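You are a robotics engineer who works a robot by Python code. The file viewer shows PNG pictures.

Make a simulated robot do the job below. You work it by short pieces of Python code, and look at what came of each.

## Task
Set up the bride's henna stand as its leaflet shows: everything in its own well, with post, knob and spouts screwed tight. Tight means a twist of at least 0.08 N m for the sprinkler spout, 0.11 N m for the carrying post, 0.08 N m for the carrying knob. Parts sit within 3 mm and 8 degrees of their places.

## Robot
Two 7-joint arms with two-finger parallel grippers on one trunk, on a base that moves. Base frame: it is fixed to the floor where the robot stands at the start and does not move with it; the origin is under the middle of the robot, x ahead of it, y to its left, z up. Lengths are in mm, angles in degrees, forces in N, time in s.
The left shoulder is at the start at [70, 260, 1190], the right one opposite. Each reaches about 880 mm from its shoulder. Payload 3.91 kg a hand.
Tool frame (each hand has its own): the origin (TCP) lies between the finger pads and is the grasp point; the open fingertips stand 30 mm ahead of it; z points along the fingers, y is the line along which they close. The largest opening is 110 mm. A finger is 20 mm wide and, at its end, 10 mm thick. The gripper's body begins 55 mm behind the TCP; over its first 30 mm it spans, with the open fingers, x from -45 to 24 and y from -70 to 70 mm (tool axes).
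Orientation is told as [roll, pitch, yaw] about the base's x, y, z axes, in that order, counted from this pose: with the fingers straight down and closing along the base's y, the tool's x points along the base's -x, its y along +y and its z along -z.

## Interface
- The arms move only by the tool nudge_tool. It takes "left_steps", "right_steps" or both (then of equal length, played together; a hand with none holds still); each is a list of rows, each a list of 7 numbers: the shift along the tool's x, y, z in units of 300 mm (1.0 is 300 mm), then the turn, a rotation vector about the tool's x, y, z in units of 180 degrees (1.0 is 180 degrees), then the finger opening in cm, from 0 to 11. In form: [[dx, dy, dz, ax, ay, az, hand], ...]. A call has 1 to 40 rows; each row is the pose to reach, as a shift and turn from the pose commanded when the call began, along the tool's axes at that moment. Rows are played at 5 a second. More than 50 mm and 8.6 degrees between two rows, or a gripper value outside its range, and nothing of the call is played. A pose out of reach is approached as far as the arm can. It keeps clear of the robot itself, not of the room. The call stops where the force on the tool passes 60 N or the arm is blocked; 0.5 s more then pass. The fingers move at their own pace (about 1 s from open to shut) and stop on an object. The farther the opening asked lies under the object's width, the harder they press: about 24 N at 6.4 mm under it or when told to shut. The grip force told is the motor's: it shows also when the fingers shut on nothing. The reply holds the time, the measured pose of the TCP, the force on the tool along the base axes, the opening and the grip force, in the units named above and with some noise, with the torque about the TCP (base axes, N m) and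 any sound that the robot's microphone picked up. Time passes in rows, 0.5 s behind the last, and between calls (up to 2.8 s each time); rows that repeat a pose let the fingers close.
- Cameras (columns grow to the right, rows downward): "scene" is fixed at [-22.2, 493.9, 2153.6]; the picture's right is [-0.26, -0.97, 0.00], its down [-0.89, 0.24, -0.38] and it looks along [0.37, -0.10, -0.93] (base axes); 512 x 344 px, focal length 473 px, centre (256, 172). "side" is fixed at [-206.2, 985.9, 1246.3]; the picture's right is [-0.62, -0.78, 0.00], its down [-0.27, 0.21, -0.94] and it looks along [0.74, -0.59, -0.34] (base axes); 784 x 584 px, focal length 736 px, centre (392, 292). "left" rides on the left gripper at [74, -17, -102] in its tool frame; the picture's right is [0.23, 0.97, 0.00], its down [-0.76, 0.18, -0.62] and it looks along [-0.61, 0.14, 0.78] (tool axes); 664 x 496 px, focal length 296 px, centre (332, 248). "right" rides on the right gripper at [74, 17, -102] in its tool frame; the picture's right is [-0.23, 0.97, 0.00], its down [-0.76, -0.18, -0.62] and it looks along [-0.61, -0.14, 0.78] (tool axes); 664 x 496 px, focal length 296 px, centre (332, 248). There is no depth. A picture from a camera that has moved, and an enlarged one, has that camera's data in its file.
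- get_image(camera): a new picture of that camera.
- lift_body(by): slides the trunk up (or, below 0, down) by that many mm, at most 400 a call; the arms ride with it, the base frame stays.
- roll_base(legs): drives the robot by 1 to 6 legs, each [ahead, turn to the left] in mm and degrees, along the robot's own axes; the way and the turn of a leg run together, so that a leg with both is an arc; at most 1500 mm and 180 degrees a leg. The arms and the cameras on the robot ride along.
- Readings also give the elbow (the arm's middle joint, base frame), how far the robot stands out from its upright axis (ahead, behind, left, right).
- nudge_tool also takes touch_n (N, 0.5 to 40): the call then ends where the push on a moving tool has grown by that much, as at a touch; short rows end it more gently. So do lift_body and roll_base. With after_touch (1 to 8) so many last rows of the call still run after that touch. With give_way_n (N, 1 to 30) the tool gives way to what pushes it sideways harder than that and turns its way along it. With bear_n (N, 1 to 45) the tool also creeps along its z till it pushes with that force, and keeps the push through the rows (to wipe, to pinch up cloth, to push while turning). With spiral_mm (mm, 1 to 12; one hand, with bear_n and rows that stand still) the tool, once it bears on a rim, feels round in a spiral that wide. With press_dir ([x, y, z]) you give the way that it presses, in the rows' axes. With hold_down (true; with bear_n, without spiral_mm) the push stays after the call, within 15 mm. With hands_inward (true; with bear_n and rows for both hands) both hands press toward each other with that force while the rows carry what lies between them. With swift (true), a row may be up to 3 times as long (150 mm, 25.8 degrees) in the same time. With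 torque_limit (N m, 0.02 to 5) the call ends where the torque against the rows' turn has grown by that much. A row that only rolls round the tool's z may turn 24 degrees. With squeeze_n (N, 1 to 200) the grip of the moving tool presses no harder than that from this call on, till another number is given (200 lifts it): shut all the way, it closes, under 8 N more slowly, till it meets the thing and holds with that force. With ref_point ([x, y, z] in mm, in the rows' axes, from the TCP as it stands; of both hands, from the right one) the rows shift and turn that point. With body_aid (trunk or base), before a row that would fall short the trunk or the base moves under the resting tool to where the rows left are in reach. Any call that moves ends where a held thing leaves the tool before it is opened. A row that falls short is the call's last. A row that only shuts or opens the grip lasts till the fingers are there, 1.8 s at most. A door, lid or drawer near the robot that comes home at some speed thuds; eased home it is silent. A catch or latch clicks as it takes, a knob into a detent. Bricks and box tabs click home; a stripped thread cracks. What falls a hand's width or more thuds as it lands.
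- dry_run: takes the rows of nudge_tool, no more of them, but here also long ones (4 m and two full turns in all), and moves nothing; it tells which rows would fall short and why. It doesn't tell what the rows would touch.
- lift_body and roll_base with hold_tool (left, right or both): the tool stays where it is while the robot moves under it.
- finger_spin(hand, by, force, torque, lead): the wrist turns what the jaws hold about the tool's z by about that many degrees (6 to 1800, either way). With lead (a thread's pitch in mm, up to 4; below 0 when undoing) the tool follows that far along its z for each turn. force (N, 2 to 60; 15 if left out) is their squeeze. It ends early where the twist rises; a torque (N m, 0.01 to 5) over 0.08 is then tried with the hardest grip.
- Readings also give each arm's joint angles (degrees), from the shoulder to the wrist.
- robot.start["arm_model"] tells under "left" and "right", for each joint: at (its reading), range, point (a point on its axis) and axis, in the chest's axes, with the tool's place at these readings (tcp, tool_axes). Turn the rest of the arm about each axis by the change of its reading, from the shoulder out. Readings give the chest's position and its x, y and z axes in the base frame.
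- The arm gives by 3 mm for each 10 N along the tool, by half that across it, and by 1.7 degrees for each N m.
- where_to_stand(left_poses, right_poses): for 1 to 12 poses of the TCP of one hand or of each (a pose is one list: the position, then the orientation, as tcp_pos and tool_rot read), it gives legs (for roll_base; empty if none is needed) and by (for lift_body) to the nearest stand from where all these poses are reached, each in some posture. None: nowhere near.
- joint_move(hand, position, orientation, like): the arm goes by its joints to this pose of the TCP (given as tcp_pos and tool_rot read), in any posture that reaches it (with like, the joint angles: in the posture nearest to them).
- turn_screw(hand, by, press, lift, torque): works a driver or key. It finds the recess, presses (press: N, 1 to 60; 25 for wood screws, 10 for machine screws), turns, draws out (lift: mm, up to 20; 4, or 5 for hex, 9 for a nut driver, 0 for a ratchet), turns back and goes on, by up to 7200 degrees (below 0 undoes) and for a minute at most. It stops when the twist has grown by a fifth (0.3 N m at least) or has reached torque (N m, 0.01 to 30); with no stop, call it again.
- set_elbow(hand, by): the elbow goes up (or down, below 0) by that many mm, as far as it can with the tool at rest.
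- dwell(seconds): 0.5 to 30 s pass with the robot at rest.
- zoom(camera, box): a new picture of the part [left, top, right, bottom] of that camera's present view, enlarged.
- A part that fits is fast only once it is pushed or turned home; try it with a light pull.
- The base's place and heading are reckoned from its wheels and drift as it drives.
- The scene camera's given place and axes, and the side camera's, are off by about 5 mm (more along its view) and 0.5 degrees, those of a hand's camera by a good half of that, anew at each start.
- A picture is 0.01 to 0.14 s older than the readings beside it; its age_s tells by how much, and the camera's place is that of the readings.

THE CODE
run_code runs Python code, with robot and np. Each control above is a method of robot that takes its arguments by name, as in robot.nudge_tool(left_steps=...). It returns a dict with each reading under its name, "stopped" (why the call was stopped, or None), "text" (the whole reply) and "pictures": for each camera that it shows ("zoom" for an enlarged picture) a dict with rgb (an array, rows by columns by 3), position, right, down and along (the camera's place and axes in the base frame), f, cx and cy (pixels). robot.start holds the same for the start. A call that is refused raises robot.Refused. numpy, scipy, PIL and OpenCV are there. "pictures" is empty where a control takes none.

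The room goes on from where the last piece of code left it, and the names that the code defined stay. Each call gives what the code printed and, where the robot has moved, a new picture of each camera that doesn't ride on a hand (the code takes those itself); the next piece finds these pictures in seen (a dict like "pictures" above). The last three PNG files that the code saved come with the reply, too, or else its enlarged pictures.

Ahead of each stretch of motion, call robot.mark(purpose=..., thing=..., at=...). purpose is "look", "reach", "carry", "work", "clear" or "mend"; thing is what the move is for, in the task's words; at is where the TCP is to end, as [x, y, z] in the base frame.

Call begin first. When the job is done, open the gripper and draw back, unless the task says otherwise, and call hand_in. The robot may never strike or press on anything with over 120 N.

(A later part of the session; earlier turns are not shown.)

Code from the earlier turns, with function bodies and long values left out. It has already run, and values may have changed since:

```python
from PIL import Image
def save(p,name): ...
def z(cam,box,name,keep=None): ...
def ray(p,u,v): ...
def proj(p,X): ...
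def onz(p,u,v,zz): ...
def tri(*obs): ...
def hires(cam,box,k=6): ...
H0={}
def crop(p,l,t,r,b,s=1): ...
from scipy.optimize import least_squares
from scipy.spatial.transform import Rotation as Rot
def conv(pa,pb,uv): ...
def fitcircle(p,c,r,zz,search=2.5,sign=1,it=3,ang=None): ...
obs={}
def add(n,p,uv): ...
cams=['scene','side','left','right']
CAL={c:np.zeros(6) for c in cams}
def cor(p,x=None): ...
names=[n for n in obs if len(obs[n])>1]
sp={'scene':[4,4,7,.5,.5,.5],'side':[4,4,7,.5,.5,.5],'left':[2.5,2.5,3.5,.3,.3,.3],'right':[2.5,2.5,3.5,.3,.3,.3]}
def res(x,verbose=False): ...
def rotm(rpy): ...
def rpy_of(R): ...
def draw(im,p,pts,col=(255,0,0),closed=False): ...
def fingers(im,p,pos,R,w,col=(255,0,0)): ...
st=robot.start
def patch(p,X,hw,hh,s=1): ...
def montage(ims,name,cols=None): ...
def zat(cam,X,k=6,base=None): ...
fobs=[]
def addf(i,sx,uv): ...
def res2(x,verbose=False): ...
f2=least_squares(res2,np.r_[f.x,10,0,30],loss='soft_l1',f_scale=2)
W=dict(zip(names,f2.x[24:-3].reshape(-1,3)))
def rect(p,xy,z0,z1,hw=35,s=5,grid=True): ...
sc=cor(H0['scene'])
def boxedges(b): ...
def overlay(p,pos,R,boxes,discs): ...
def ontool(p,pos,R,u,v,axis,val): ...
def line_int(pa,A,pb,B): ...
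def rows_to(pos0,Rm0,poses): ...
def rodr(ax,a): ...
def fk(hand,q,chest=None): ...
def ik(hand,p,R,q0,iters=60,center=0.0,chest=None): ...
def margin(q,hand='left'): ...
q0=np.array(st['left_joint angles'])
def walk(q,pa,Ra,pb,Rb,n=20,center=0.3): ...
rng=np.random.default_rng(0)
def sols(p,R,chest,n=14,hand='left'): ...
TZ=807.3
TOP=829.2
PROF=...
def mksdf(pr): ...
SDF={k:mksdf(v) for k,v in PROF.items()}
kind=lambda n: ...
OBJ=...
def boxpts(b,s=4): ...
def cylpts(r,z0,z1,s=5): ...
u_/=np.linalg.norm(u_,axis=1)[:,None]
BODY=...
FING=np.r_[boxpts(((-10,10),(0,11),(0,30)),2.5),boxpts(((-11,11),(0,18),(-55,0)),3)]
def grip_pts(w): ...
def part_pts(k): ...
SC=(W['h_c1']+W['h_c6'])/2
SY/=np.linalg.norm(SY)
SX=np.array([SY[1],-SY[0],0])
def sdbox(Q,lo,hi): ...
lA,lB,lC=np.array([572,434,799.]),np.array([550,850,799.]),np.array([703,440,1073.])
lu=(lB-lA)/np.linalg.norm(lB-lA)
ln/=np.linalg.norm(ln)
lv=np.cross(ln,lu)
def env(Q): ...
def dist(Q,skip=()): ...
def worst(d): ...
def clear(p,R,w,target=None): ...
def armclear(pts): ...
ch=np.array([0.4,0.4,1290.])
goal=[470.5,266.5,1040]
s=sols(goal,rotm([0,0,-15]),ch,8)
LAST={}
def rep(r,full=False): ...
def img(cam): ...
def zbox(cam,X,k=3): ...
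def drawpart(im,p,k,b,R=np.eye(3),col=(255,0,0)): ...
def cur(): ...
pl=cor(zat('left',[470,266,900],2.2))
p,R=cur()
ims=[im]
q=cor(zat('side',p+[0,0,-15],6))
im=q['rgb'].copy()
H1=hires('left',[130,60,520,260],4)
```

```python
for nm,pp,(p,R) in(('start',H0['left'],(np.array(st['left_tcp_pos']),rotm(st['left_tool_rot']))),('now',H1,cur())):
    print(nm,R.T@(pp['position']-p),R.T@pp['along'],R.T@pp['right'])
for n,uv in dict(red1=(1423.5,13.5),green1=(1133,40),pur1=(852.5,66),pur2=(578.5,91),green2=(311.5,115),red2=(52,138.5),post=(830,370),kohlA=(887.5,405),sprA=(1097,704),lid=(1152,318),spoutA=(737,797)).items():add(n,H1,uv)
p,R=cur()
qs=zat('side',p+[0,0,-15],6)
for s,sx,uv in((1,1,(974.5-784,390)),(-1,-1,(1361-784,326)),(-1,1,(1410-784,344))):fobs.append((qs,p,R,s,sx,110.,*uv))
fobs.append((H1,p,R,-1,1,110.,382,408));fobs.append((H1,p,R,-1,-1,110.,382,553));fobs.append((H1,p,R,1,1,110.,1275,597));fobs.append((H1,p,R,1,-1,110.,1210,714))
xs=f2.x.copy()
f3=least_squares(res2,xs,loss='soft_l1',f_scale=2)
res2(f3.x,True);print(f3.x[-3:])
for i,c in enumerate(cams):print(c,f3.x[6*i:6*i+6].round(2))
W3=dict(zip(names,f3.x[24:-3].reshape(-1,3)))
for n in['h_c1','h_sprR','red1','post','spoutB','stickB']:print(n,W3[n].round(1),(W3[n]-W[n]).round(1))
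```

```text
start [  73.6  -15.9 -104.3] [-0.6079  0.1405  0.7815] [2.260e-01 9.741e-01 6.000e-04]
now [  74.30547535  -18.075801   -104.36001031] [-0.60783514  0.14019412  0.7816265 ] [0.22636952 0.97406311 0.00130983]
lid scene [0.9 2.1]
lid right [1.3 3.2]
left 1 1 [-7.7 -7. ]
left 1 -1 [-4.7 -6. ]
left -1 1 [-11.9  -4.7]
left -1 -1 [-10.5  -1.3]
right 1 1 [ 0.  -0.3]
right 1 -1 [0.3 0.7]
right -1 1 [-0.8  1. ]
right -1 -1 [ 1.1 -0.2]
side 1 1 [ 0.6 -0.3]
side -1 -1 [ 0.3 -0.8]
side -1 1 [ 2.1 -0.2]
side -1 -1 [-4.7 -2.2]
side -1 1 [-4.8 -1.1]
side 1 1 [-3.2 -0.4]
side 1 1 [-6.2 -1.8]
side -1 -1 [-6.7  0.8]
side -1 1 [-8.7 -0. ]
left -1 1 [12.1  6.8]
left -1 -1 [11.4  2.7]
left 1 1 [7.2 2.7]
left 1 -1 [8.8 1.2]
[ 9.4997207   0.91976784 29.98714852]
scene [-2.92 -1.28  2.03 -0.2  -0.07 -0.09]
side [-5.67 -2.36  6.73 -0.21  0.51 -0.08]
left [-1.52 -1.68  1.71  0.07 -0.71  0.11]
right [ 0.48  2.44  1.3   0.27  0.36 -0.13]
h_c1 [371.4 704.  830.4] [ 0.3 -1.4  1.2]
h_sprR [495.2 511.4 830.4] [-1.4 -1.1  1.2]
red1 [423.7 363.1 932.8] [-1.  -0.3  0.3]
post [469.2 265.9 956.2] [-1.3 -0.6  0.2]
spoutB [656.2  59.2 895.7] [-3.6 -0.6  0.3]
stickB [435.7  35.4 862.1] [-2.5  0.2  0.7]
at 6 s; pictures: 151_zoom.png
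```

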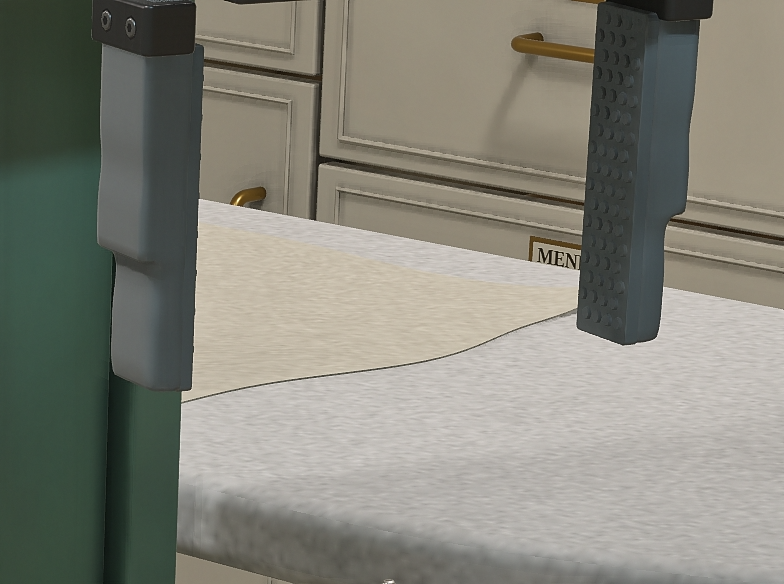

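```python
def camR(p):
    R=np.stack([p['right'],p['down'],p['along']],1).astype(float);u,_,vt=np.linalg.svd(R);return u@vt
C0={'left':np.array([74,-17,-102.]),'right':np.array([74,17,-102.])}
RC={'left':rotm(st['left_tool_rot']).T@camR(H0['left']),'right':rotm(st['right_tool_rot']).T@camR(H0['right'])}
VIEWS=[dict(hand='left',p=np.array(st['left_tcp_pos']),pic=H0['left']),dict(hand='right',p=np.array(st['right_tcp_pos']),pic=H0['right']),dict(hand='left',p=cur()[0],pic=H1)]
def vid_pic(p):
    for i,v in enumerate(VIEWS):
        if v['hand']==p['cam'] and np.allclose(v['pic']['position'],p['position'],atol=.01):return i
def vid_pos(pos):
    for i,v in enumerate(VIEWS):
        if np.allclose(v['p'],pos,atol=.01):return i
def handcam(p,tp,tR,he):
    q=dict(p);h=p['cam'];q['position']=tp+tR@(C0[h]+he[:3]);R2=tR@RC[h]@Rot.from_rotvec(np.radians(he[3:])).as_matrix()
    q['right'],q['down'],q['along']=R2.T;q['corrected']=True;return q
def unpack(x):
    cx={c:x[6*i:6*i+6] for i,c in enumerate(cams)};nv=len(VIEWS);V=x[24:24+6*nv].reshape(-1,6);g=x[24+6*nv:27+6*nv];off=x[27+6*nv:30+6*nv];X=x[30+6*nv:].reshape(-1,3)
    T=[(v['p']+V[i,:3],Rot.from_rotvec(np.radians(V[i,3:])).as_matrix()@camR(v['pic'])@RC[v['hand']].T) for i,v in enumerate(VIEWS)]
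    return cx,V,g,off,X,T
def res3(x,verbose=False):
    cx,V,g,off,X,T=unpack(x);r=[];cache={}
    def cp(p):
        if id(p) not in cache: cache[id(p)]=cor(p,cx[p['cam']]) if p['cam'] in('side','scene') else handcam(p,*T[vid_pic(p)],cx[p['cam']])
        return cache[id(p)]
    for n,Xi in zip(names,X):
        for c,p,u,v in obs[n]:
            e=(proj(cp(p),Xi)-[u,v])/(0.5 if n.startswith('h_') else 1.2);r+=list(e)
            if verbose and np.abs(e).max()>1.5:print(n,c,e.round(1))
    hz=np.array([Xi[2] for n,Xi in zip(names,X) if n.startswith('h_')]);r+=list((hz-hz.mean())/0.05)
    cz=np.array([Xi[2] for n,Xi in zip(names,X) if n[:3] in('red','gre','pur')]);r+=list((cz-cz.mean())/0.15)
    for c in cams:r+=list(cx[c]/sp[c])
    for p,pos,R,s,sx,w,u,v in fobs:
        tp,tR=T[vid_pos(pos)];e=proj(cp(p),tp+tR@[sx*g[0],s*(w/2+g[1]),g[2]])-[u,v];r+=list(e/1.5)
        if verbose and np.abs(e).max()>2:print('finger',p['cam'],s,sx,e.round(1))
    r+=[(g[0]-10)/1,g[1]/0.7,(g[2]-30)/0.5];r+=list(off/2)
    for i,v in enumerate(VIEWS):
        r+=list(V[i,:3]/0.6)+list(V[i,3:]/0.05);tp,tR=T[i]
        r+=list((tp+tR@(C0[v['hand']]+(off if v['hand']=='left' else 0))-v['pic']['position'])/1.0)
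    return np.array(r)
def runBA():
    global W,FB
    x0=np.r_[np.concatenate([CAL[c] for c in cams]),np.zeros(6*len(VIEWS)),9.5,0.9,30,0,0,0,np.array([W[n] for n in names]).ravel()]
    FB=least_squares(res3,x0,loss='soft_l1',f_scale=2);res3(FB.x,True)
    cx,V,g,off,X,T=unpack(FB.x)
    for c in cams:print(c,cx[c].round(2))
    print(V.round(2),g.round(2),off.round(2))
    for n,Xi in zip(names,X):
        if n in['h_c1','h_sprR','red1','post','spoutB','stickB']:print(n,Xi.round(1),(Xi-W[n]).round(1))
    return cx,V,g,off,X,T
cx,V,g,off,X,T=runBA()
for (tp,tR),v in zip(T,VIEWS):print(tp.round(2),rpy_of(tR).round(2),v['pic']['position']-tR@C0[v['hand']])
```

```text
lid scene [0.7 2.1]
lid right [1.6 2.3]
finger left -1 -1 [-0.3  2.5]
finger side -1 1 [-2.5 -0.3]
finger left -1 -1 [-0.2 -2.6]
scene [-0.88  2.03  0.65 -0.04 -0.21 -0.26]
side [-1.98 -1.29  3.49 -0.15  0.21 -0.06]
left [ 0.12 -2.18  0.56 -0.17 -0.42 -0.03]
right [-1.69  0.58  0.9  -0.04  0.46 -0.12]
[[-0.05  0.26  0.04 -0.01  0.03  0.01]
 [-0.11  0.26 -0.26  0.   -0.    0.02]
 [-0.04 -0.31  0.16 -0.01 -0.04 -0.03]] [ 9.52  0.87 29.97] [-0.05 -0.01 -2.  ]
h_c1 [371.3 705.2 829.6] [ 0.2 -0.2  0.4]
h_sprR [496.5 512.4 829.6] [-0.1  0.   0.4]
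red1 [424.4 363.7 932.7] [-0.3  0.3  0.2]
post [470.2 266.8 956.3] [-0.3  0.3  0.2]
spoutB [658.9  60.5 895.8] [-0.9  0.6  0.3]
stickB [437.7  35.8 861.6] [-0.4  0.7  0.2]
[ 329.65  503.36 1116.14] [-0.01  0.03  0.01] [ 330.03809829  504.20580856 1118.35608741]
[ 313.49   43.36 1156.04] [ 0.   -0.   -0.08] [ 313.18393212   43.99862063 1155.40529126]
[ 469.76  266.69 1055.46] [ -0.04  -0.24 -15.11] [ 469.26928024  265.94656641 1057.70106473]
at 6 s; pictures: none, as the robot has not moved
```

```python
Wold={k:v.copy() for k,v in W.items()}
for c in cams:CAL[c]=cx[c].copy()
for n,Xi in zip(names,X):W[n]=Xi.copy()
W['stud']=Wold['stud']+(W['h_c3']-Wold['h_c3']);W['bowl']=Wold['bowl']+(W['green2']-Wold['green2']+W['sprB']-Wold['sprB'])/2;W['knob']=Wold['knob']+(W['kohlB']-Wold['kohlB']+W['sprB']-Wold['sprB'])/2
TZ=807.5;TOP=829.6;FLOOR=811.6
for n in list(OBJ):OBJ[n]=(OBJ[n][0],np.array([*W[n.replace('ring_','')][:2],TZ]))
cor_fixed=cor
def cor(p,x=None):
    if p.get('corrected'):return p
    if p['cam'] in('side','scene'):return cor_fixed(p,x)
    i=vid_pic(p);tp=T[i][0] if i is not None else np.array(p.get('tp',LAST[p['cam']+'_tcp_pos']),float)
    return handcam(p,tp,camR(p)@RC[p['cam']].T,CAL[p['cam']])
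def slerp(Ra,Rb,s):return Rot.from_rotvec(Rot.from_matrix(Rb@Ra.T).as_rotvec()*s).as_matrix()@Ra
def YT(yaw,tilt=0):return rotm([0,-tilt,yaw])
def path(wps,vmax=42,acc=9,wmax=7.5):
    """wps: dicts p, o=(yaw,tilt), w, r (blend radius), v (speed cap mm/row on the leg that ends here). Returns poses, one a row."""
    n=len(wps);Q=np.array([[*w['p'],*w['o'],w['w']] for w in wps],float);pts=[Q[0]];cap=[wps[1].get('v',vmax)]
    L=[max(np.linalg.norm(Q[i+1,:3]-Q[i,:3]),1e-6) for i in range(n-1)]
    rad=[0]+[min(wps[i].get('r',0),L[i-1]*(0.5 if i>1 else 0.95),L[i]*(0.5 if i<n-2 else 0.95)) for i in range(1,n-1)]+[0]
    for i in range(n-1):
        a=Q[i]+(Q[i+1]-Q[i])*rad[i]/L[i];b=Q[i+1]-(Q[i+1]-Q[i])*rad[i+1]/L[i];v=wps[i+1].get('v',vmax)
        for s in np.linspace(0,1,max(3,int(L[i]))+1)[1:]:pts.append(a+(b-a)*s);cap.append(v)
        if rad[i+1]>0:
            c=Q[i+1]+(Q[i+2]-Q[i+1])*rad[i+1]/L[i+1];v2=wps[i+2].get('v',vmax)
            for s in np.linspace(0,1,int(2*rad[i+1])+3)[1:]:pts.append((1-s)**2*b+2*s*(1-s)*Q[i+1]+s*s*c);cap.append(v*(1-s)+v2*s)
    pts=np.array(pts);d=np.diff(pts,axis=0);ds=np.maximum(np.linalg.norm(d[:,:3],axis=1),np.hypot(d[:,3],d[:,4])*vmax/wmax)+1e-9
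    v=np.array(cap,float);v[0]=2;v[-1]=1.5
    for i in range(1,len(v)):v[i]=min(v[i],np.sqrt(v[i-1]**2+2*acc*ds[i-1]))
    for i in range(len(v)-2,-1,-1):v[i]=min(v[i],np.sqrt(v[i+1]**2+2*acc*0.8*ds[i]))
    t=np.r_[0,np.cumsum(2*ds/(v[1:]+v[:-1]))];N=int(np.ceil(t[-1]));ts=np.linspace(0,t[-1],N+1)[1:]
    o=np.stack([np.interp(ts,t,pts[:,k]) for k in range(6)],1)
    return [(a[:3],YT(a[3],a[4]),a[5]) for a in o]
def check(poses,held=None,target=None,skip=(),q=None,verbose=False,start=None):
    """held=(name, base in tool frame, rot in tool frame, width)"""
    q=np.array(LAST['left_joint angles']) if q is None else q;ch=np.array([0.4,0.2,LAST['chest position'][2]])
    best={};mm=99;hp=None
    sk=set(skip)|{target}
    if held:hp=part_pts(OBJ[held[0]][0])@held[2].T+held[1];sk.add(held[0])
    prev=start
    for i,(p,R,w) in enumerate(poses):
        sub=[(p,R,w)] if prev is None else [(prev[0]*(1-s)+p*s,slerp(prev[1],R,s),prev[2]*(1-s)+w*s) for s in(1/3,2/3,1)]
        for pp,RR,ww in sub:
            if held:ww=held[3]
            items=[('body',dist(BODY@RR.T+pp,{held[0]} if held else ())),('fing',dist(grip_pts(ww)@RR.T+pp,sk))]
            if held:items.append(('held',dist(hp@RR.T+pp,sk)))
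            for a,d in items:
                for k,v in d.items():
                    if v<best.get((a,k),(12,))[0]:best[(a,k)]=(round(float(v),1),i)
        prev=(p,R,w)
        q,e,pts=ik('left',p,R,q,25,0.2,ch);ac=armclear(pts);mm=min(mm,margin(q))
        if ac[0]<best.get(('arm',ac[1]),(30,))[0]:best[('arm',ac[1])]=(ac[0],i)
        if e>1:best[('ik',i)]=round(e,1)
    print(len(poses),'rows; near:',best,'; joint margin',round(mm),'q end',q.round(0))
    return q
CMD=[np.array([470.5,266.5,1055.]),YT(-15),110.]
def go(poses,base=None,dry=False,**kw):
    p0,R0_=(CMD[0],CMD[1]) if base is None else base
    rows=rows_to(p0,R0_,poses)
    if dry:print('dry:',robot.dry_run(left_steps=rows)['text']);return
    r=robot.nudge_tool(left_steps=rows,**kw);rep(r)
    if r['stopped'] or 'bear_n' in kw or 'give_way_n' in kw:CMD[0],CMD[1]=cur();CMD[2]=poses[-1][2]
    else:CMD[:]=[np.array(poses[-1][0],float),poses[-1][1],poses[-1][2]];print('err',(cur()[0]-CMD[0]).round(1))
    return r
def wp(p,o,w,r=0,v=None):
    d=dict(p=np.array(p,float),o=o,w=w,r=r)
    if v:d['v']=v
    return d
gp=np.array([*W['post'][:2],TZ+136.5-4])
A=path([wp(CMD[0],(-15,0),110),wp(gp+[0,0,65],(-15,0),34,10,20),wp(gp,(-15,0),34,0,20)])
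qq=check(A,target='post');go(A,dry=True);print(np.array([a[0] for a in A]).round(0)[:,2])
print({k:W[k].round(1) for k in('stud','bowl','knob','post')})
```

```text
8 rows; near: {} ; joint margin 13 q end [  93.   38. -113.  111.  -70.   -5.  147.]
dry: every row is in reach
[1049. 1034. 1014.  995.  975.  957.  945.  940.]
{'stud': array([429.7, 599.4, 841.7]), 'bowl': array([498. , 175.1, 853.3]), 'knob': array([608. , 167.8, 829.4]), 'post': array([470.2, 266.8, 956.3])}
at 6 s; pictures: scene, side
```

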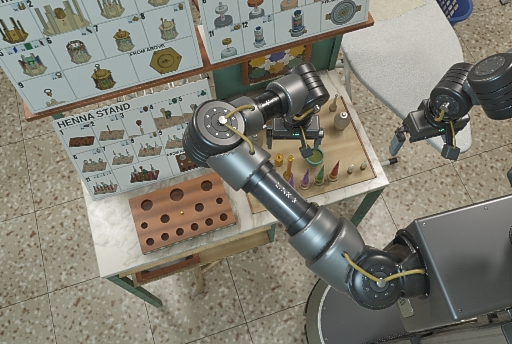

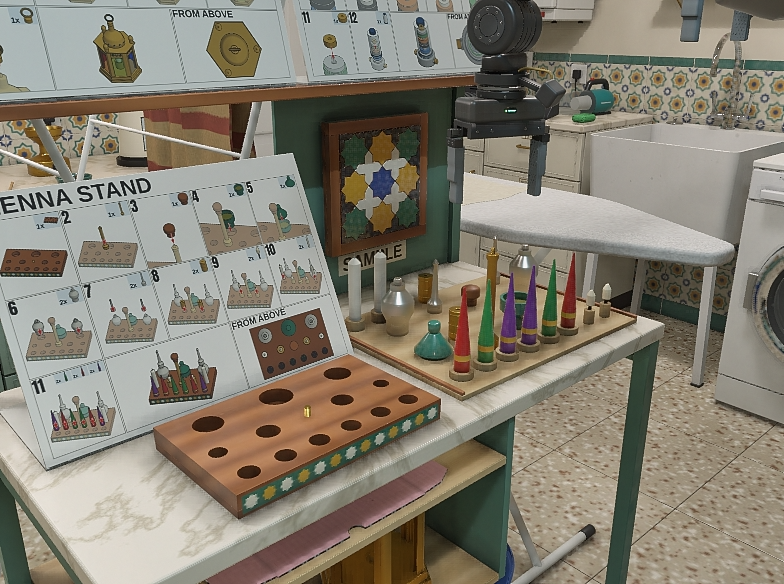

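```python
robot.mark(purpose='reach',thing='carrying post',at=gp.round(1).tolist())
go(A,base=(T[2][0],YT(-15.1)))
def look(parts,name='a.png',cams_=('left','side'),k=(4,6),X=None,extra=None,w=None):
    ims=[];out=[]
    for c,kk in zip(cams_,k):
        q=cor(zat(c,X,kk));im=q['rgb'].copy();out.append(q)
        for kd,b,R_ in parts:drawpart(im,q,kd,b,R_)
        if extra:extra(im,q)
        ims.append(im)
    montage(ims,name);return out
p,R=cur()
o=look([('post',OBJ['post'][1],np.eye(3))],X=p+[0,0,-15],k=(2,6),extra=lambda im,q:fingers(im,q,p,R,LAST['left_grip_width']+1.7,(0,255,0)))
```

```text
t 8.0 pos [471.3, 266.3, 939.9] rot [0.0, 0.0, -15.1] F [-0.7, 0.0, -0.8] M [0.03, -0.01, -0.05] w 34.1 gf 0.0 q [96.4, 36.0, -119.5, 111.2, -64.1, -4.2, 147.7] chest 1289.3 stopped: None
{"left joints allow a turn about the tool's z of": [320.0, -20.0]}err [ 1.1 -0.5 -0.1]
at 8 s; pictures: scene, side, a.png
```

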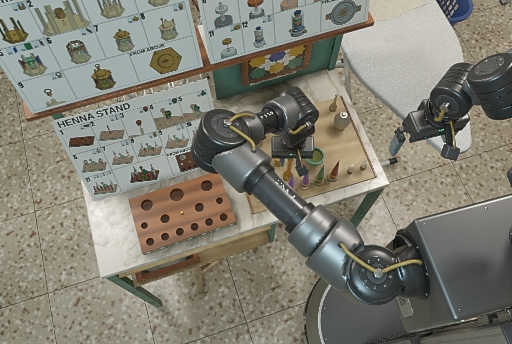

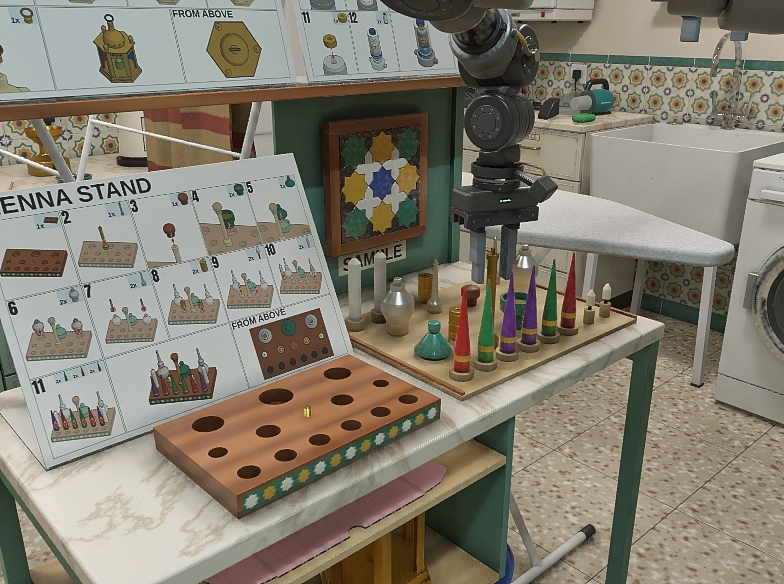

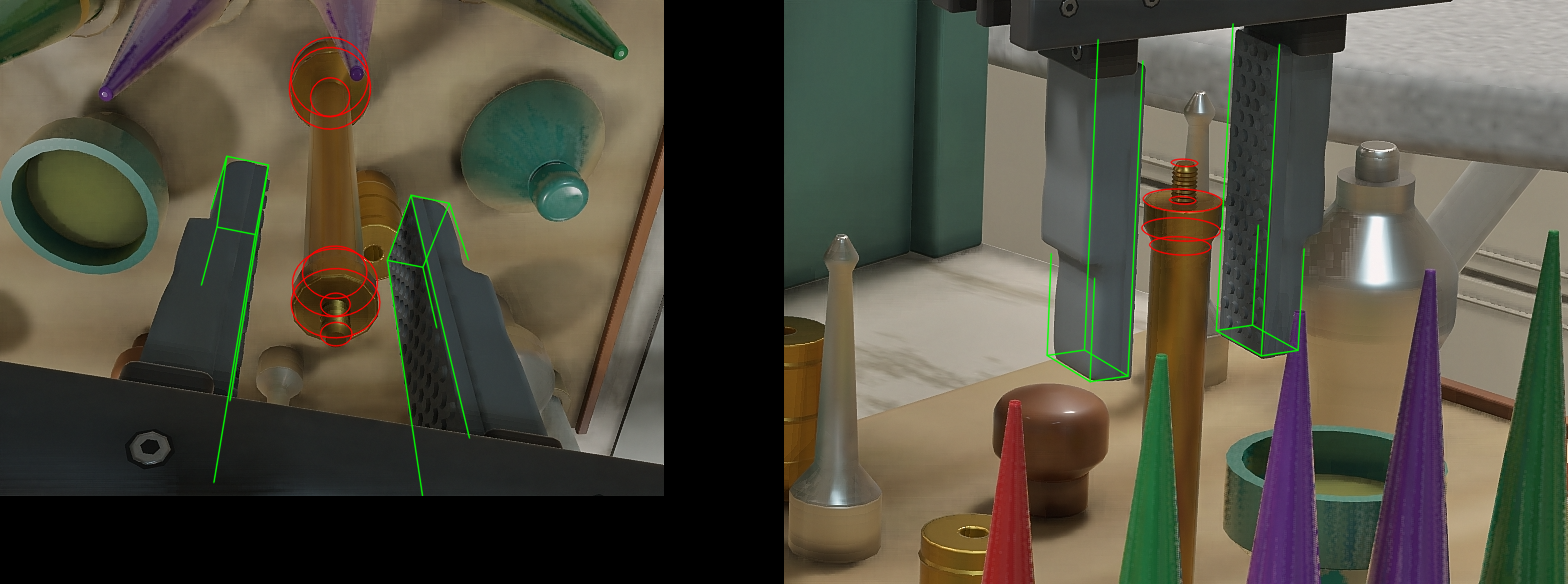

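```python
CMD[0]=np.array([471.1,266.4,939.8]);CMD[1]=YT(-15.05)
go([(gp,YT(-15),34),(gp,YT(-15),0)])
assert 12<LAST['left_grip_width']<20
HELD=('post',YT(-15).T@(OBJ['post'][1]-gp),YT(-15).T,LAST['left_grip_width']+1.5)
def tcp_for(base,o):return np.array(base,float)-YT(*o)@HELD[1]
hov=tcp_for([*W['stud'][:2],841.7+4],(-15,0))
B=path([wp(gp,(-15,0),0),wp(gp+[0,0,75],(-15,0),0,45,25),wp(hov+[0,0,35],(-15,0),0,30),wp(hov,(-15,0),0,0,14)])
check(B,held=HELD,skip=('tray',),start=(gp,YT(-15),0))
```

```text
t 8.9 pos [469.6, 266.4, 940.7] rot [0.1, 0.0, -14.9] F [0.0, 0.5, 2.0] M [0.09, -0.04, 0.06] w 16.9 gf 24.0 q [96.4, 36.0, -119.4, 111.4, -64.3, -4.2, 148.3] chest 1289.3 stopped: None
{"left joints allow a turn about the tool's z of": [320.0, -20.0]}err [-0.6 -0.4  0.7]
15 rows; near: {('held', 'table'): (10.3, 0), ('held', 'ring_pur1'): (11.0, 0)} ; joint margin 5 q end [ 100.   74. -114.   88.  -76.    3.   89.]
at 9 s; pictures: scene, side
```

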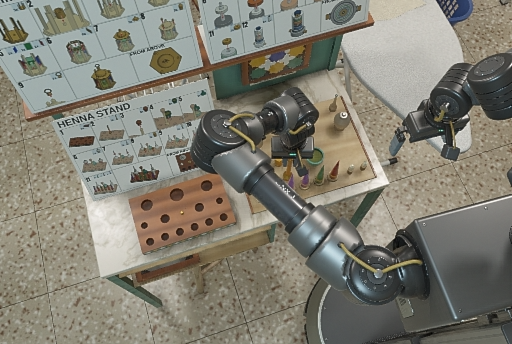

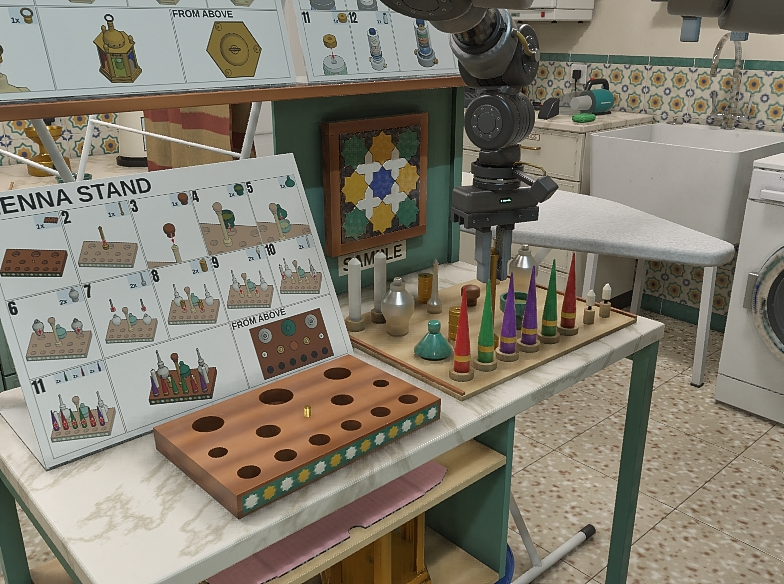

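```python
robot.mark(purpose='carry',thing='carrying post',at=(hov-[0,0,7]).round(1).tolist())
go(B)
tb=np.array([*W['stud'][:2],845.7])
def circ(im,q,c,r,col=(0,255,255)):draw(im,q,[[c[0]+r*np.cos(t),c[1]+r*np.sin(t),c[2]] for t in np.linspace(0,6.283,48)],col)
def holes(im,q):
    for k,r in HR.items():circ(im,q,W[k],r)
    circ(im,q,W['stud'],2.8)
HR={'h_c%d'%i:11.65 for i in range(1,7)};HR.update(h_candL=10.15,h_candR=10.15,h_kohlL=13.6,h_kohlR=13.6,h_sprL=17.55,h_sprR=17.55,h_bowl=20.55)
o=look([('post',tb,np.eye(3))],X=tb+[0,0,10],k=(3,6),extra=holes)
```

```text
t 12.6 pos [428.8, 599.7, 976.3] rot [-0.1, 0.0, -14.8] F [0.2, 0.1, -1.7] M [-0.01, 0.0, 0.0] w 16.9 gf 24.0 q [110.1, 72.5, -128.8, 89.3, -70.5, 6.2, 91.1] chest 1289.0 stopped: None
{"left joints allow a turn about the tool's z of": [260.0, -80.0]}err [-0.9  0.3 -1.9]
at 13 s; pictures: scene, side, a.png
```

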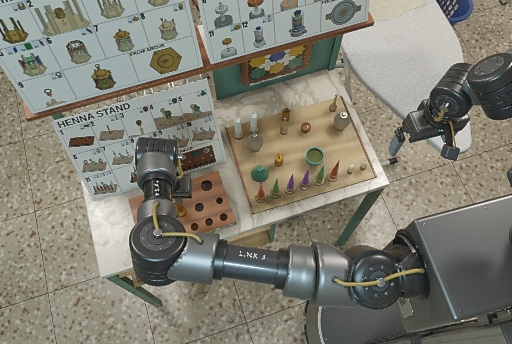

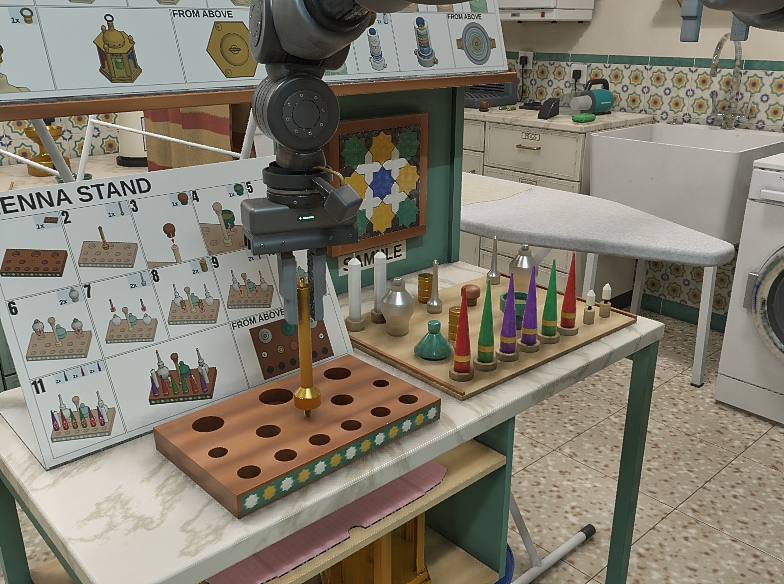

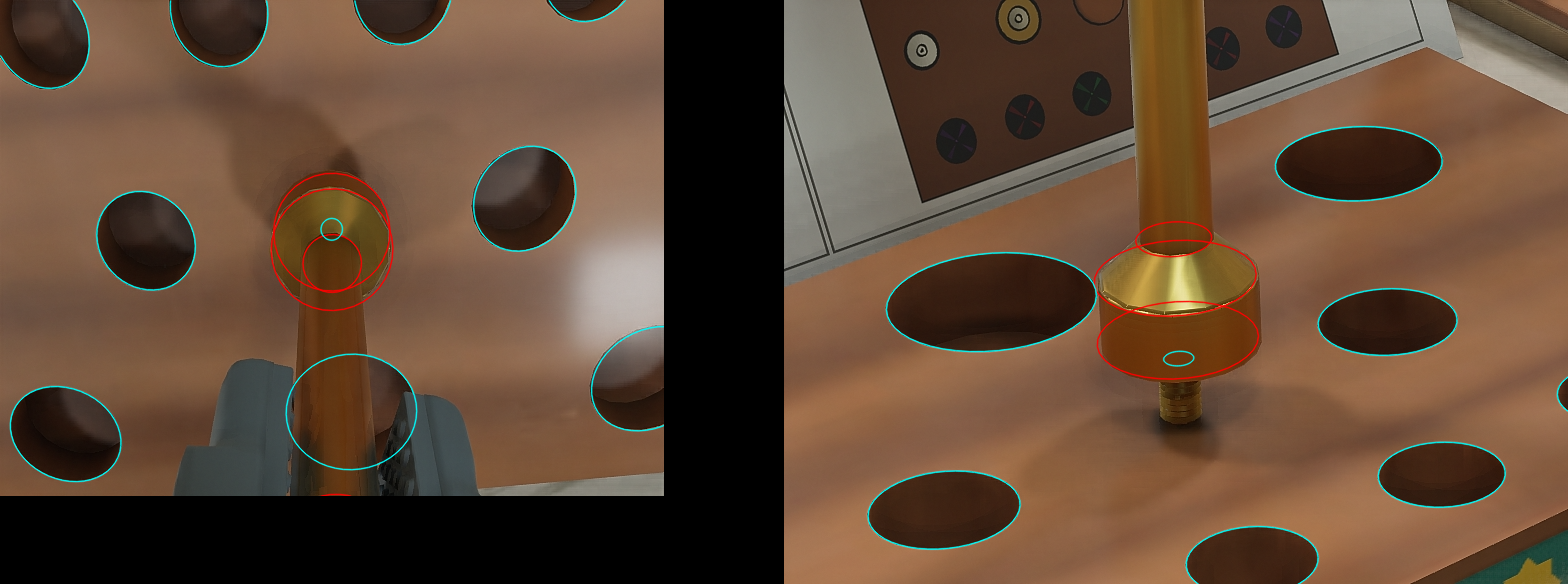

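```python
p0=CMD[0].copy()
D=[(p0+[0.5,-0.1,-d],YT(-15),0) for d in(1.5,3,4.5,6,7.5,9,10.5,12,13.5,15)]
r=go(D,touch_n=4);print(r['text'][:300])
print('base z est',cur()[0][2]-(gp[2]-TZ))
o=look([('post',np.array([*W['stud'][:2],cur()[0][2]-(gp[2]-TZ)]),np.eye(3))],X=tb+[0,0,10],k=(3,6),extra=holes)
```

```text
t 14.8 pos [429.9, 600.2, 966.4] rot [-0.1, 0.0, -14.8] F [-1.0, -1.1, -2.8] M [0.03, 0.02, -0.01] w 16.9 gf 23.9 q [108.3, 72.2, -128.8, 88.8, -68.8, 6.0, 91.0] chest 1289.0 stopped: stopped in row 9 (left hand): the force on the tool changed by as much as was asked; the commanded pose now lies on the row's line, as far along as the tool got
{"left joints allow a turn about the tool's z of": [260.0, -80.0], 'stopped in row 9 (left hand)': "the force on the tool changed by as much as was asked; the commanded pose now lies on the row's line, as far along as the tool got"}t: 14.8
left_tcp_pos: [429.9, 600.2, 966.4]
left_tool_rot: [-0.1, 0.0, -14.8]
left_wrist_force: [-1.0, -1.1, -2.8]
left_moment: [0.03, 0.02, -0.01]
left_grip_width: 16.9
left_grip_force: 23.9
left_joint angles: [108.3, 72.2, -128.8, 88.8, -68.8, 6.0, 91.0]
left_elbow: [207.9, 613.9, 1316.1]
right_tc
base z est 833.9
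at 15 s; pictures: scene, side, a.png
```

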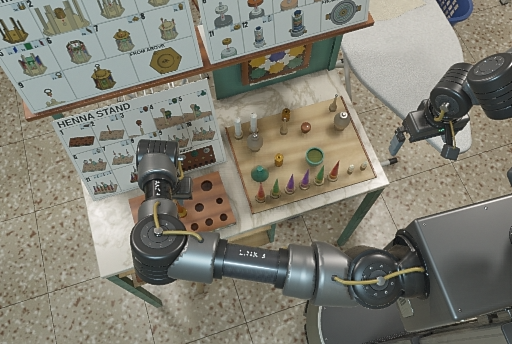

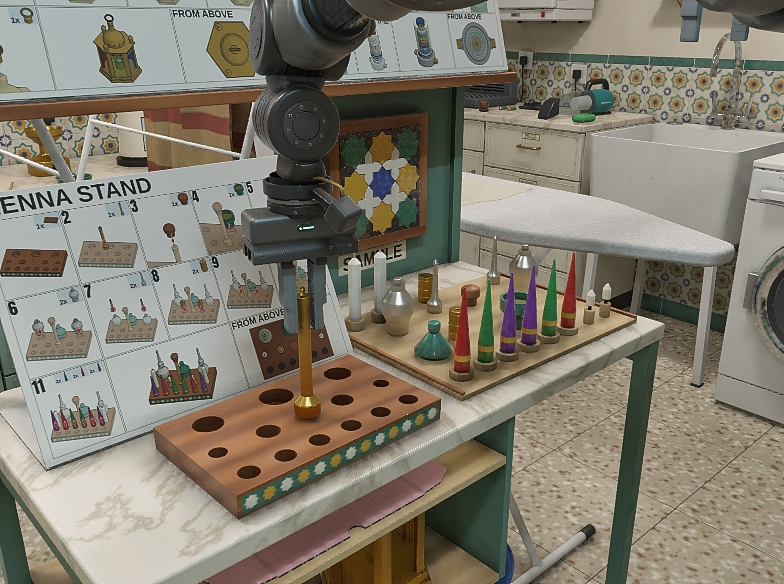

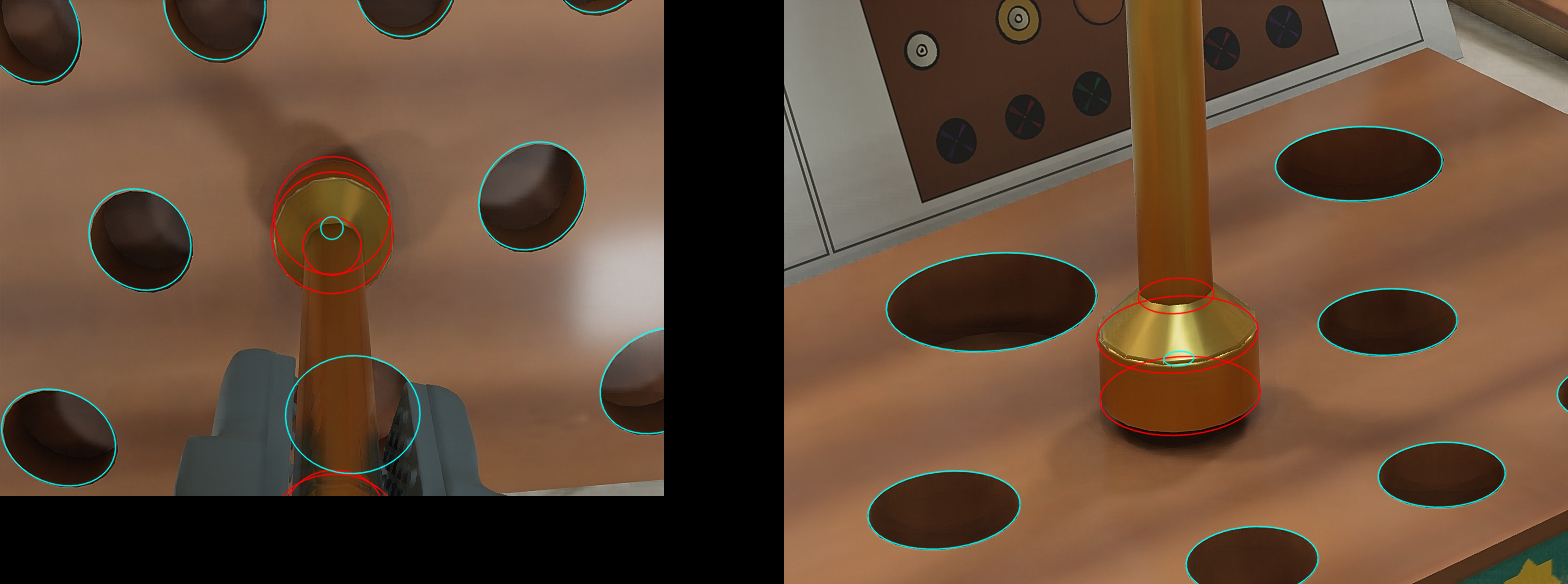

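```python
robot.mark(purpose='work',thing='carrying post',at=[429.7,599.4,962.1])
r=rep(robot.finger_spin(hand='left',by=720,force=20,torque=0.16,lead=1.25));print(r['text'][:400])
def rz(xy,z0,z1,hw=25,s=8):
    return rect(zat('side',[*xy[:2],(z0+z1)/2],6),xy,z0,z1,hw,s)
montage([rz(W['stud'],815,865),rz(W['stud'],940,990)],'a.png')
```

```text
t 50.3 pos [429.6, 599.3, 965.1] rot [0.0, 0.0, 164.7] F [-0.3, -0.1, -0.5] M [0.0, 0.01, 0.0] w 27.1 gf 0.0 q [76.4, 74.4, -83.5, 85.3, -83.2, -3.2, -94.7] chest 1289.0 stopped: None
{'left_mean force': [-0.06, -0.11, 0.33], 'right_mean force': [0.09, 0.13, -0.03], 'fingers rolled': 720.0, 'strokes': 5}t: 50.3
left_tcp_pos: [429.6, 599.3, 965.1]
left_tool_rot: [0.0, 0.0, 164.7]
left_wrist_force: [-0.3, -0.1, -0.5]
left_mean force: [-0.06, -0.11, 0.33]
left_moment: [0.0, 0.01, 0.0]
left_grip_width: 27.1
left_grip_force: 0.0
left_joint angles: [76.4, 74.4, -83.5, 85.3, -83.2, -3.2, -94.7]
left_elbow: [201.0, 613.5, 1263.3]
right_tcp_pos: [314.7, 42.9, 1255.9]
right_tool_rot: [0.0, 0.0, -0.1]
right
at 50 s; pictures: scene, side, a.png
```

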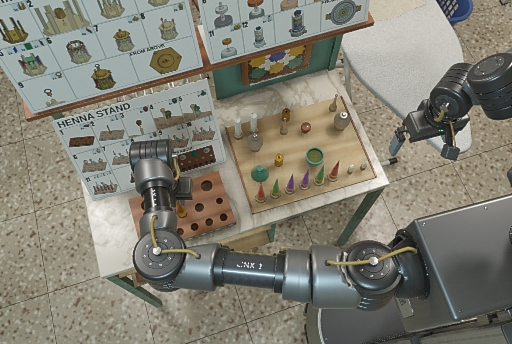

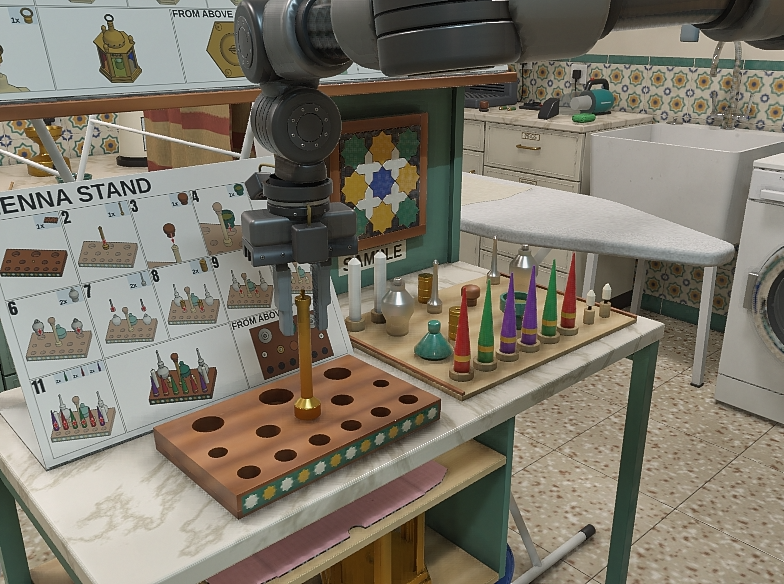

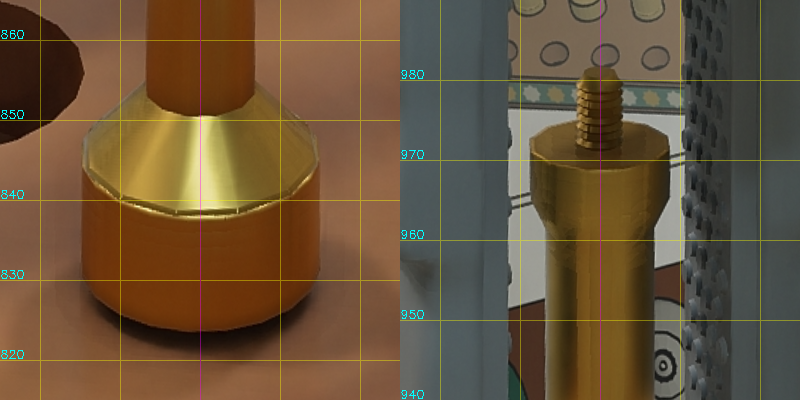

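```python
r=rep(robot.finger_spin(hand='left',by=1080,force=20,torque=0.16,lead=1.25));print([l for l in r['text'].split('\n') if not l.startswith(('left_','right_','chest','trunk','robot','stands'))])
montage([rz(W['stud'],815,865),rz(W['stud'],940,990)],'a.png')
```

```text
t 106.4 pos [429.5, 600.7, 962.6] rot [-0.4, -0.2, 178.5] F [0.7, -0.1, -0.3] M [0.02, 0.01, 0.0] w 27.9 gf 0.1 q [85.3, 74.2, -96.5, 85.9, -79.2, -0.9, -79.8] chest 1288.5 stopped: the twist at the wrist rose to the torque asked for
{'left_mean force': [-0.08, 0.01, -0.04], 'right_mean force': [0.19, 0.16, 0.1], 'fingers rolled': 704.0, 'strokes': 7}['t: 106.4', 'fingers rolled: 704.0', 'strokes: 7', 'stopped: the twist at the wrist rose to the torque asked for']
at 106 s; pictures: scene, side, a.png
```

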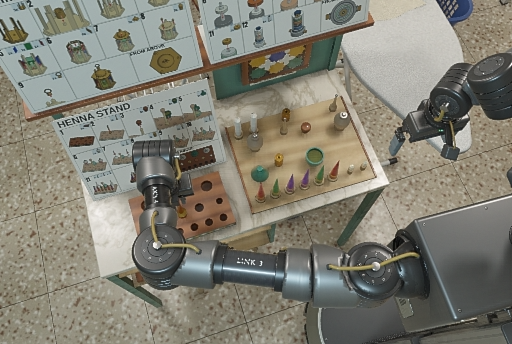

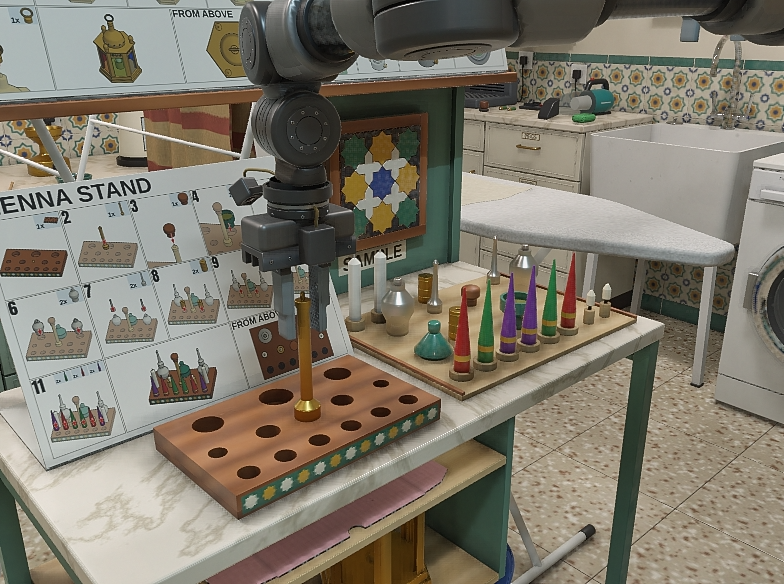

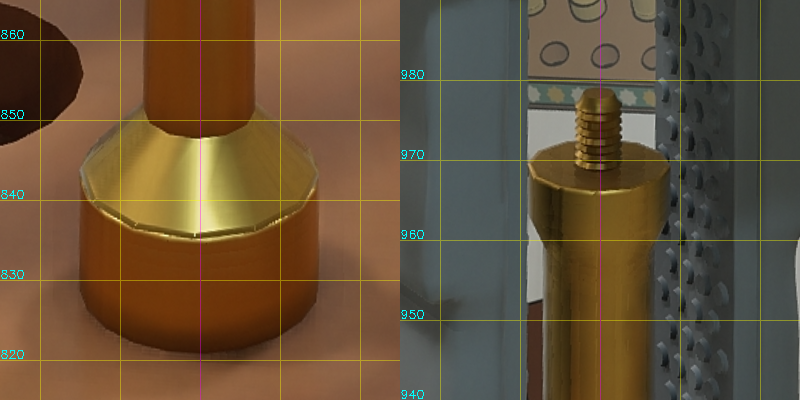

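```python
def standfit(keys=None,cam='side',update=False):
    q=cor(hires('side',[185,355,430,490],4)) if cam=='side' else cam
    A=[];B=[]
    for k in keys or HR:
        c,r,e=fitcircle(q,W[k],HR[k],TOP,search=2.0,it=3)
        if e<0.15 and abs(r-HR[k])<0.3:A.append(W[k][:2]);B.append(c)
        else:print('skip',k,end='; ')
    A=np.array(A);B=np.array(B);c=A.mean(0);a=A-c;b=B-B.mean(0)
    th=np.arctan2((a[:,0]*b[:,1]-a[:,1]*b[:,0]).sum(),(a*b).sum());print('stand shift',(B.mean(0)-c).round(2),'turn',round(np.degrees(th),2),'n',len(A))
    if update:
        Rm=np.array([[np.cos(th),-np.sin(th)],[np.sin(th),np.cos(th)]])
        for k in list(HR)+['stud']:W[k][:2]=Rm@(W[k][:2]-c)+B.mean(0)
standfit()
OBJ['post']=('post',np.array([*W['stud'][:2],TOP]))
CMD[0]=np.array([429.6,600.0,962.5]);CMD[1]=cur()[1];CMD[2]=28
gk=np.array([*W['knob'][:2],TZ+17+30-3]);print(gk)
for yk in(-180,-120,-90,-60,-30):print(yk,clear(gk,YT(yk),46,'knob'))
```

```text
stand shift [-0.45  0.4 ] turn -0.07 n 13
[607.96454786 167.80876096 851.5       ]
-180 {'body': (15.2, 'spoutA'), 'fing': (10.0, 'tray'), 'own': 65.0}
-120 {'body': (40.1, 'spoutA'), 'fing': (10.0, 'tray'), 'own': 65.0}
-90 {'body': (42.8, 'spoutA'), 'fing': (10.0, 'tray'), 'own': 65.0}
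-60 {'body': (29.0, 'spoutA'), 'fing': (10.0, 'tray'), 'own': 65.0}
-30 {'body': (13.3, 'spoutA'), 'fing': (10.0, 'tray'), 'own': 65.0}
at 106 s; pictures: 187_zoom.png, 188_zoom.png
```

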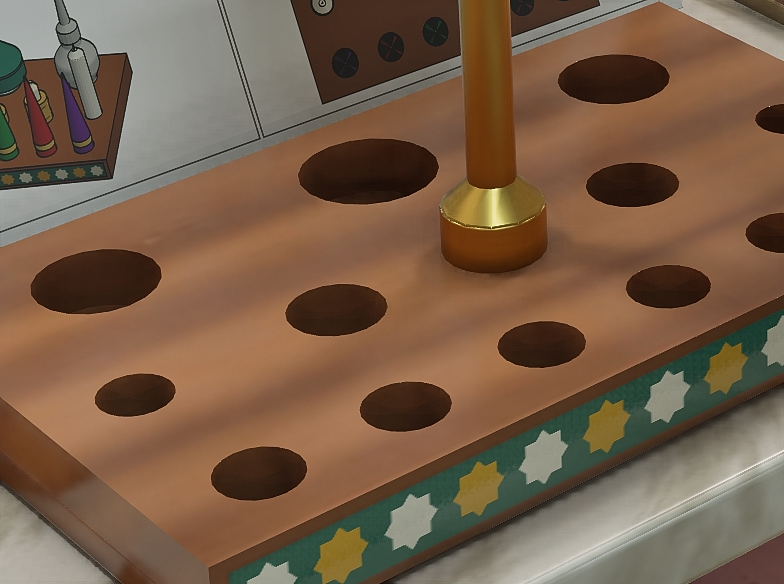

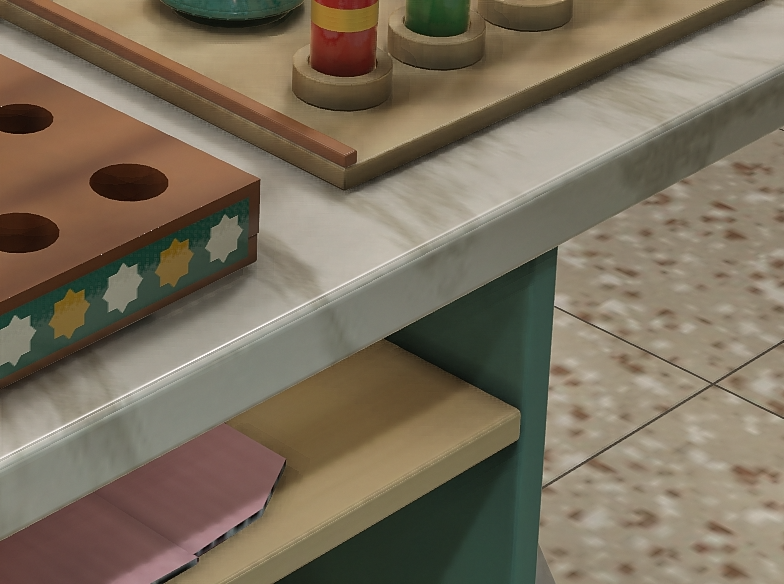

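```python
def blank():Image.fromarray(np.zeros((8,8,3),np.uint8)).save('a.png')
standfit(update=True);OBJ['post']=('post',np.array([*W['stud'][:2],TOP]))
gk=np.array([*W['knob'][:2],TZ+36]);y0=rpy_of(CMD[1])[2]-360;yk=-75
A=path([wp(CMD[0],(y0,0),28),wp(CMD[0]+[0,0,58],(y0,0),30,8,25),wp(CMD[0]+[25,-60,75],(y0+12,0),36,30),wp(gk+[-15,20,135],(yk,0),48,50),wp(gk+[0,0,50],(yk,0),48,10),wp(gk,(yk,0),48,0,18)])
check(A,target='knob');print(np.array([a[0] for a in A]).round(0)[:8]);blank()
```

```text
stand shift [-0.45  0.4 ] turn -0.07 n 13
25 rows; near: {('fing', 'post'): (5.0, 0), ('arm', 'shelf'): (21.4, 21), ('fing', 'tray'): (2.0, 24)} ; joint margin 4 q end [  78.   11. -108.   56.  -67.    1.   62.]
[[ 430.  600.  969.]
 [ 430.  600.  983.]
 [ 430.  600. 1005.]
 [ 434.  589. 1024.]
 [ 447.  558. 1032.]
 [ 459.  527. 1034.]
 [ 470.  500. 1031.]
 [ 481.  473. 1026.]]
at 106 s; pictures: a.png
```

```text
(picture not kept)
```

```python
robot.mark(purpose='clear',thing='carrying post',at=(CMD[0]+[0,0,60]).round(1).tolist())
robot.mark(purpose='reach',thing='carrying knob',at=gk.round(1).tolist())
go(A)
p,R=cur()
o=look([('knob',OBJ['knob'][1],np.eye(3))],X=p+[0,0,-10],k=(2.5,6),extra=lambda im,q:fingers(im,q,p,R,LAST['left_grip_width']+1.7,(0,255,0)))
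```

```text
t 111.9 pos [607.4, 167.0, 842.9] rot [-0.2, 0.0, -75.3] F [-0.5, 0.5, -0.2] M [-0.01, 0.02, 0.02] w 47.8 gf 0.1 q [80.6, 9.5, -116.3, 57.4, -61.5, 6.7, 66.4] chest 1292.0 stopped: None
{"left joints allow a turn about the tool's z of": [260.0, -130.0]}err [-0.6 -0.8 -0.6]
at 112 s; pictures: scene, side, a.png
```

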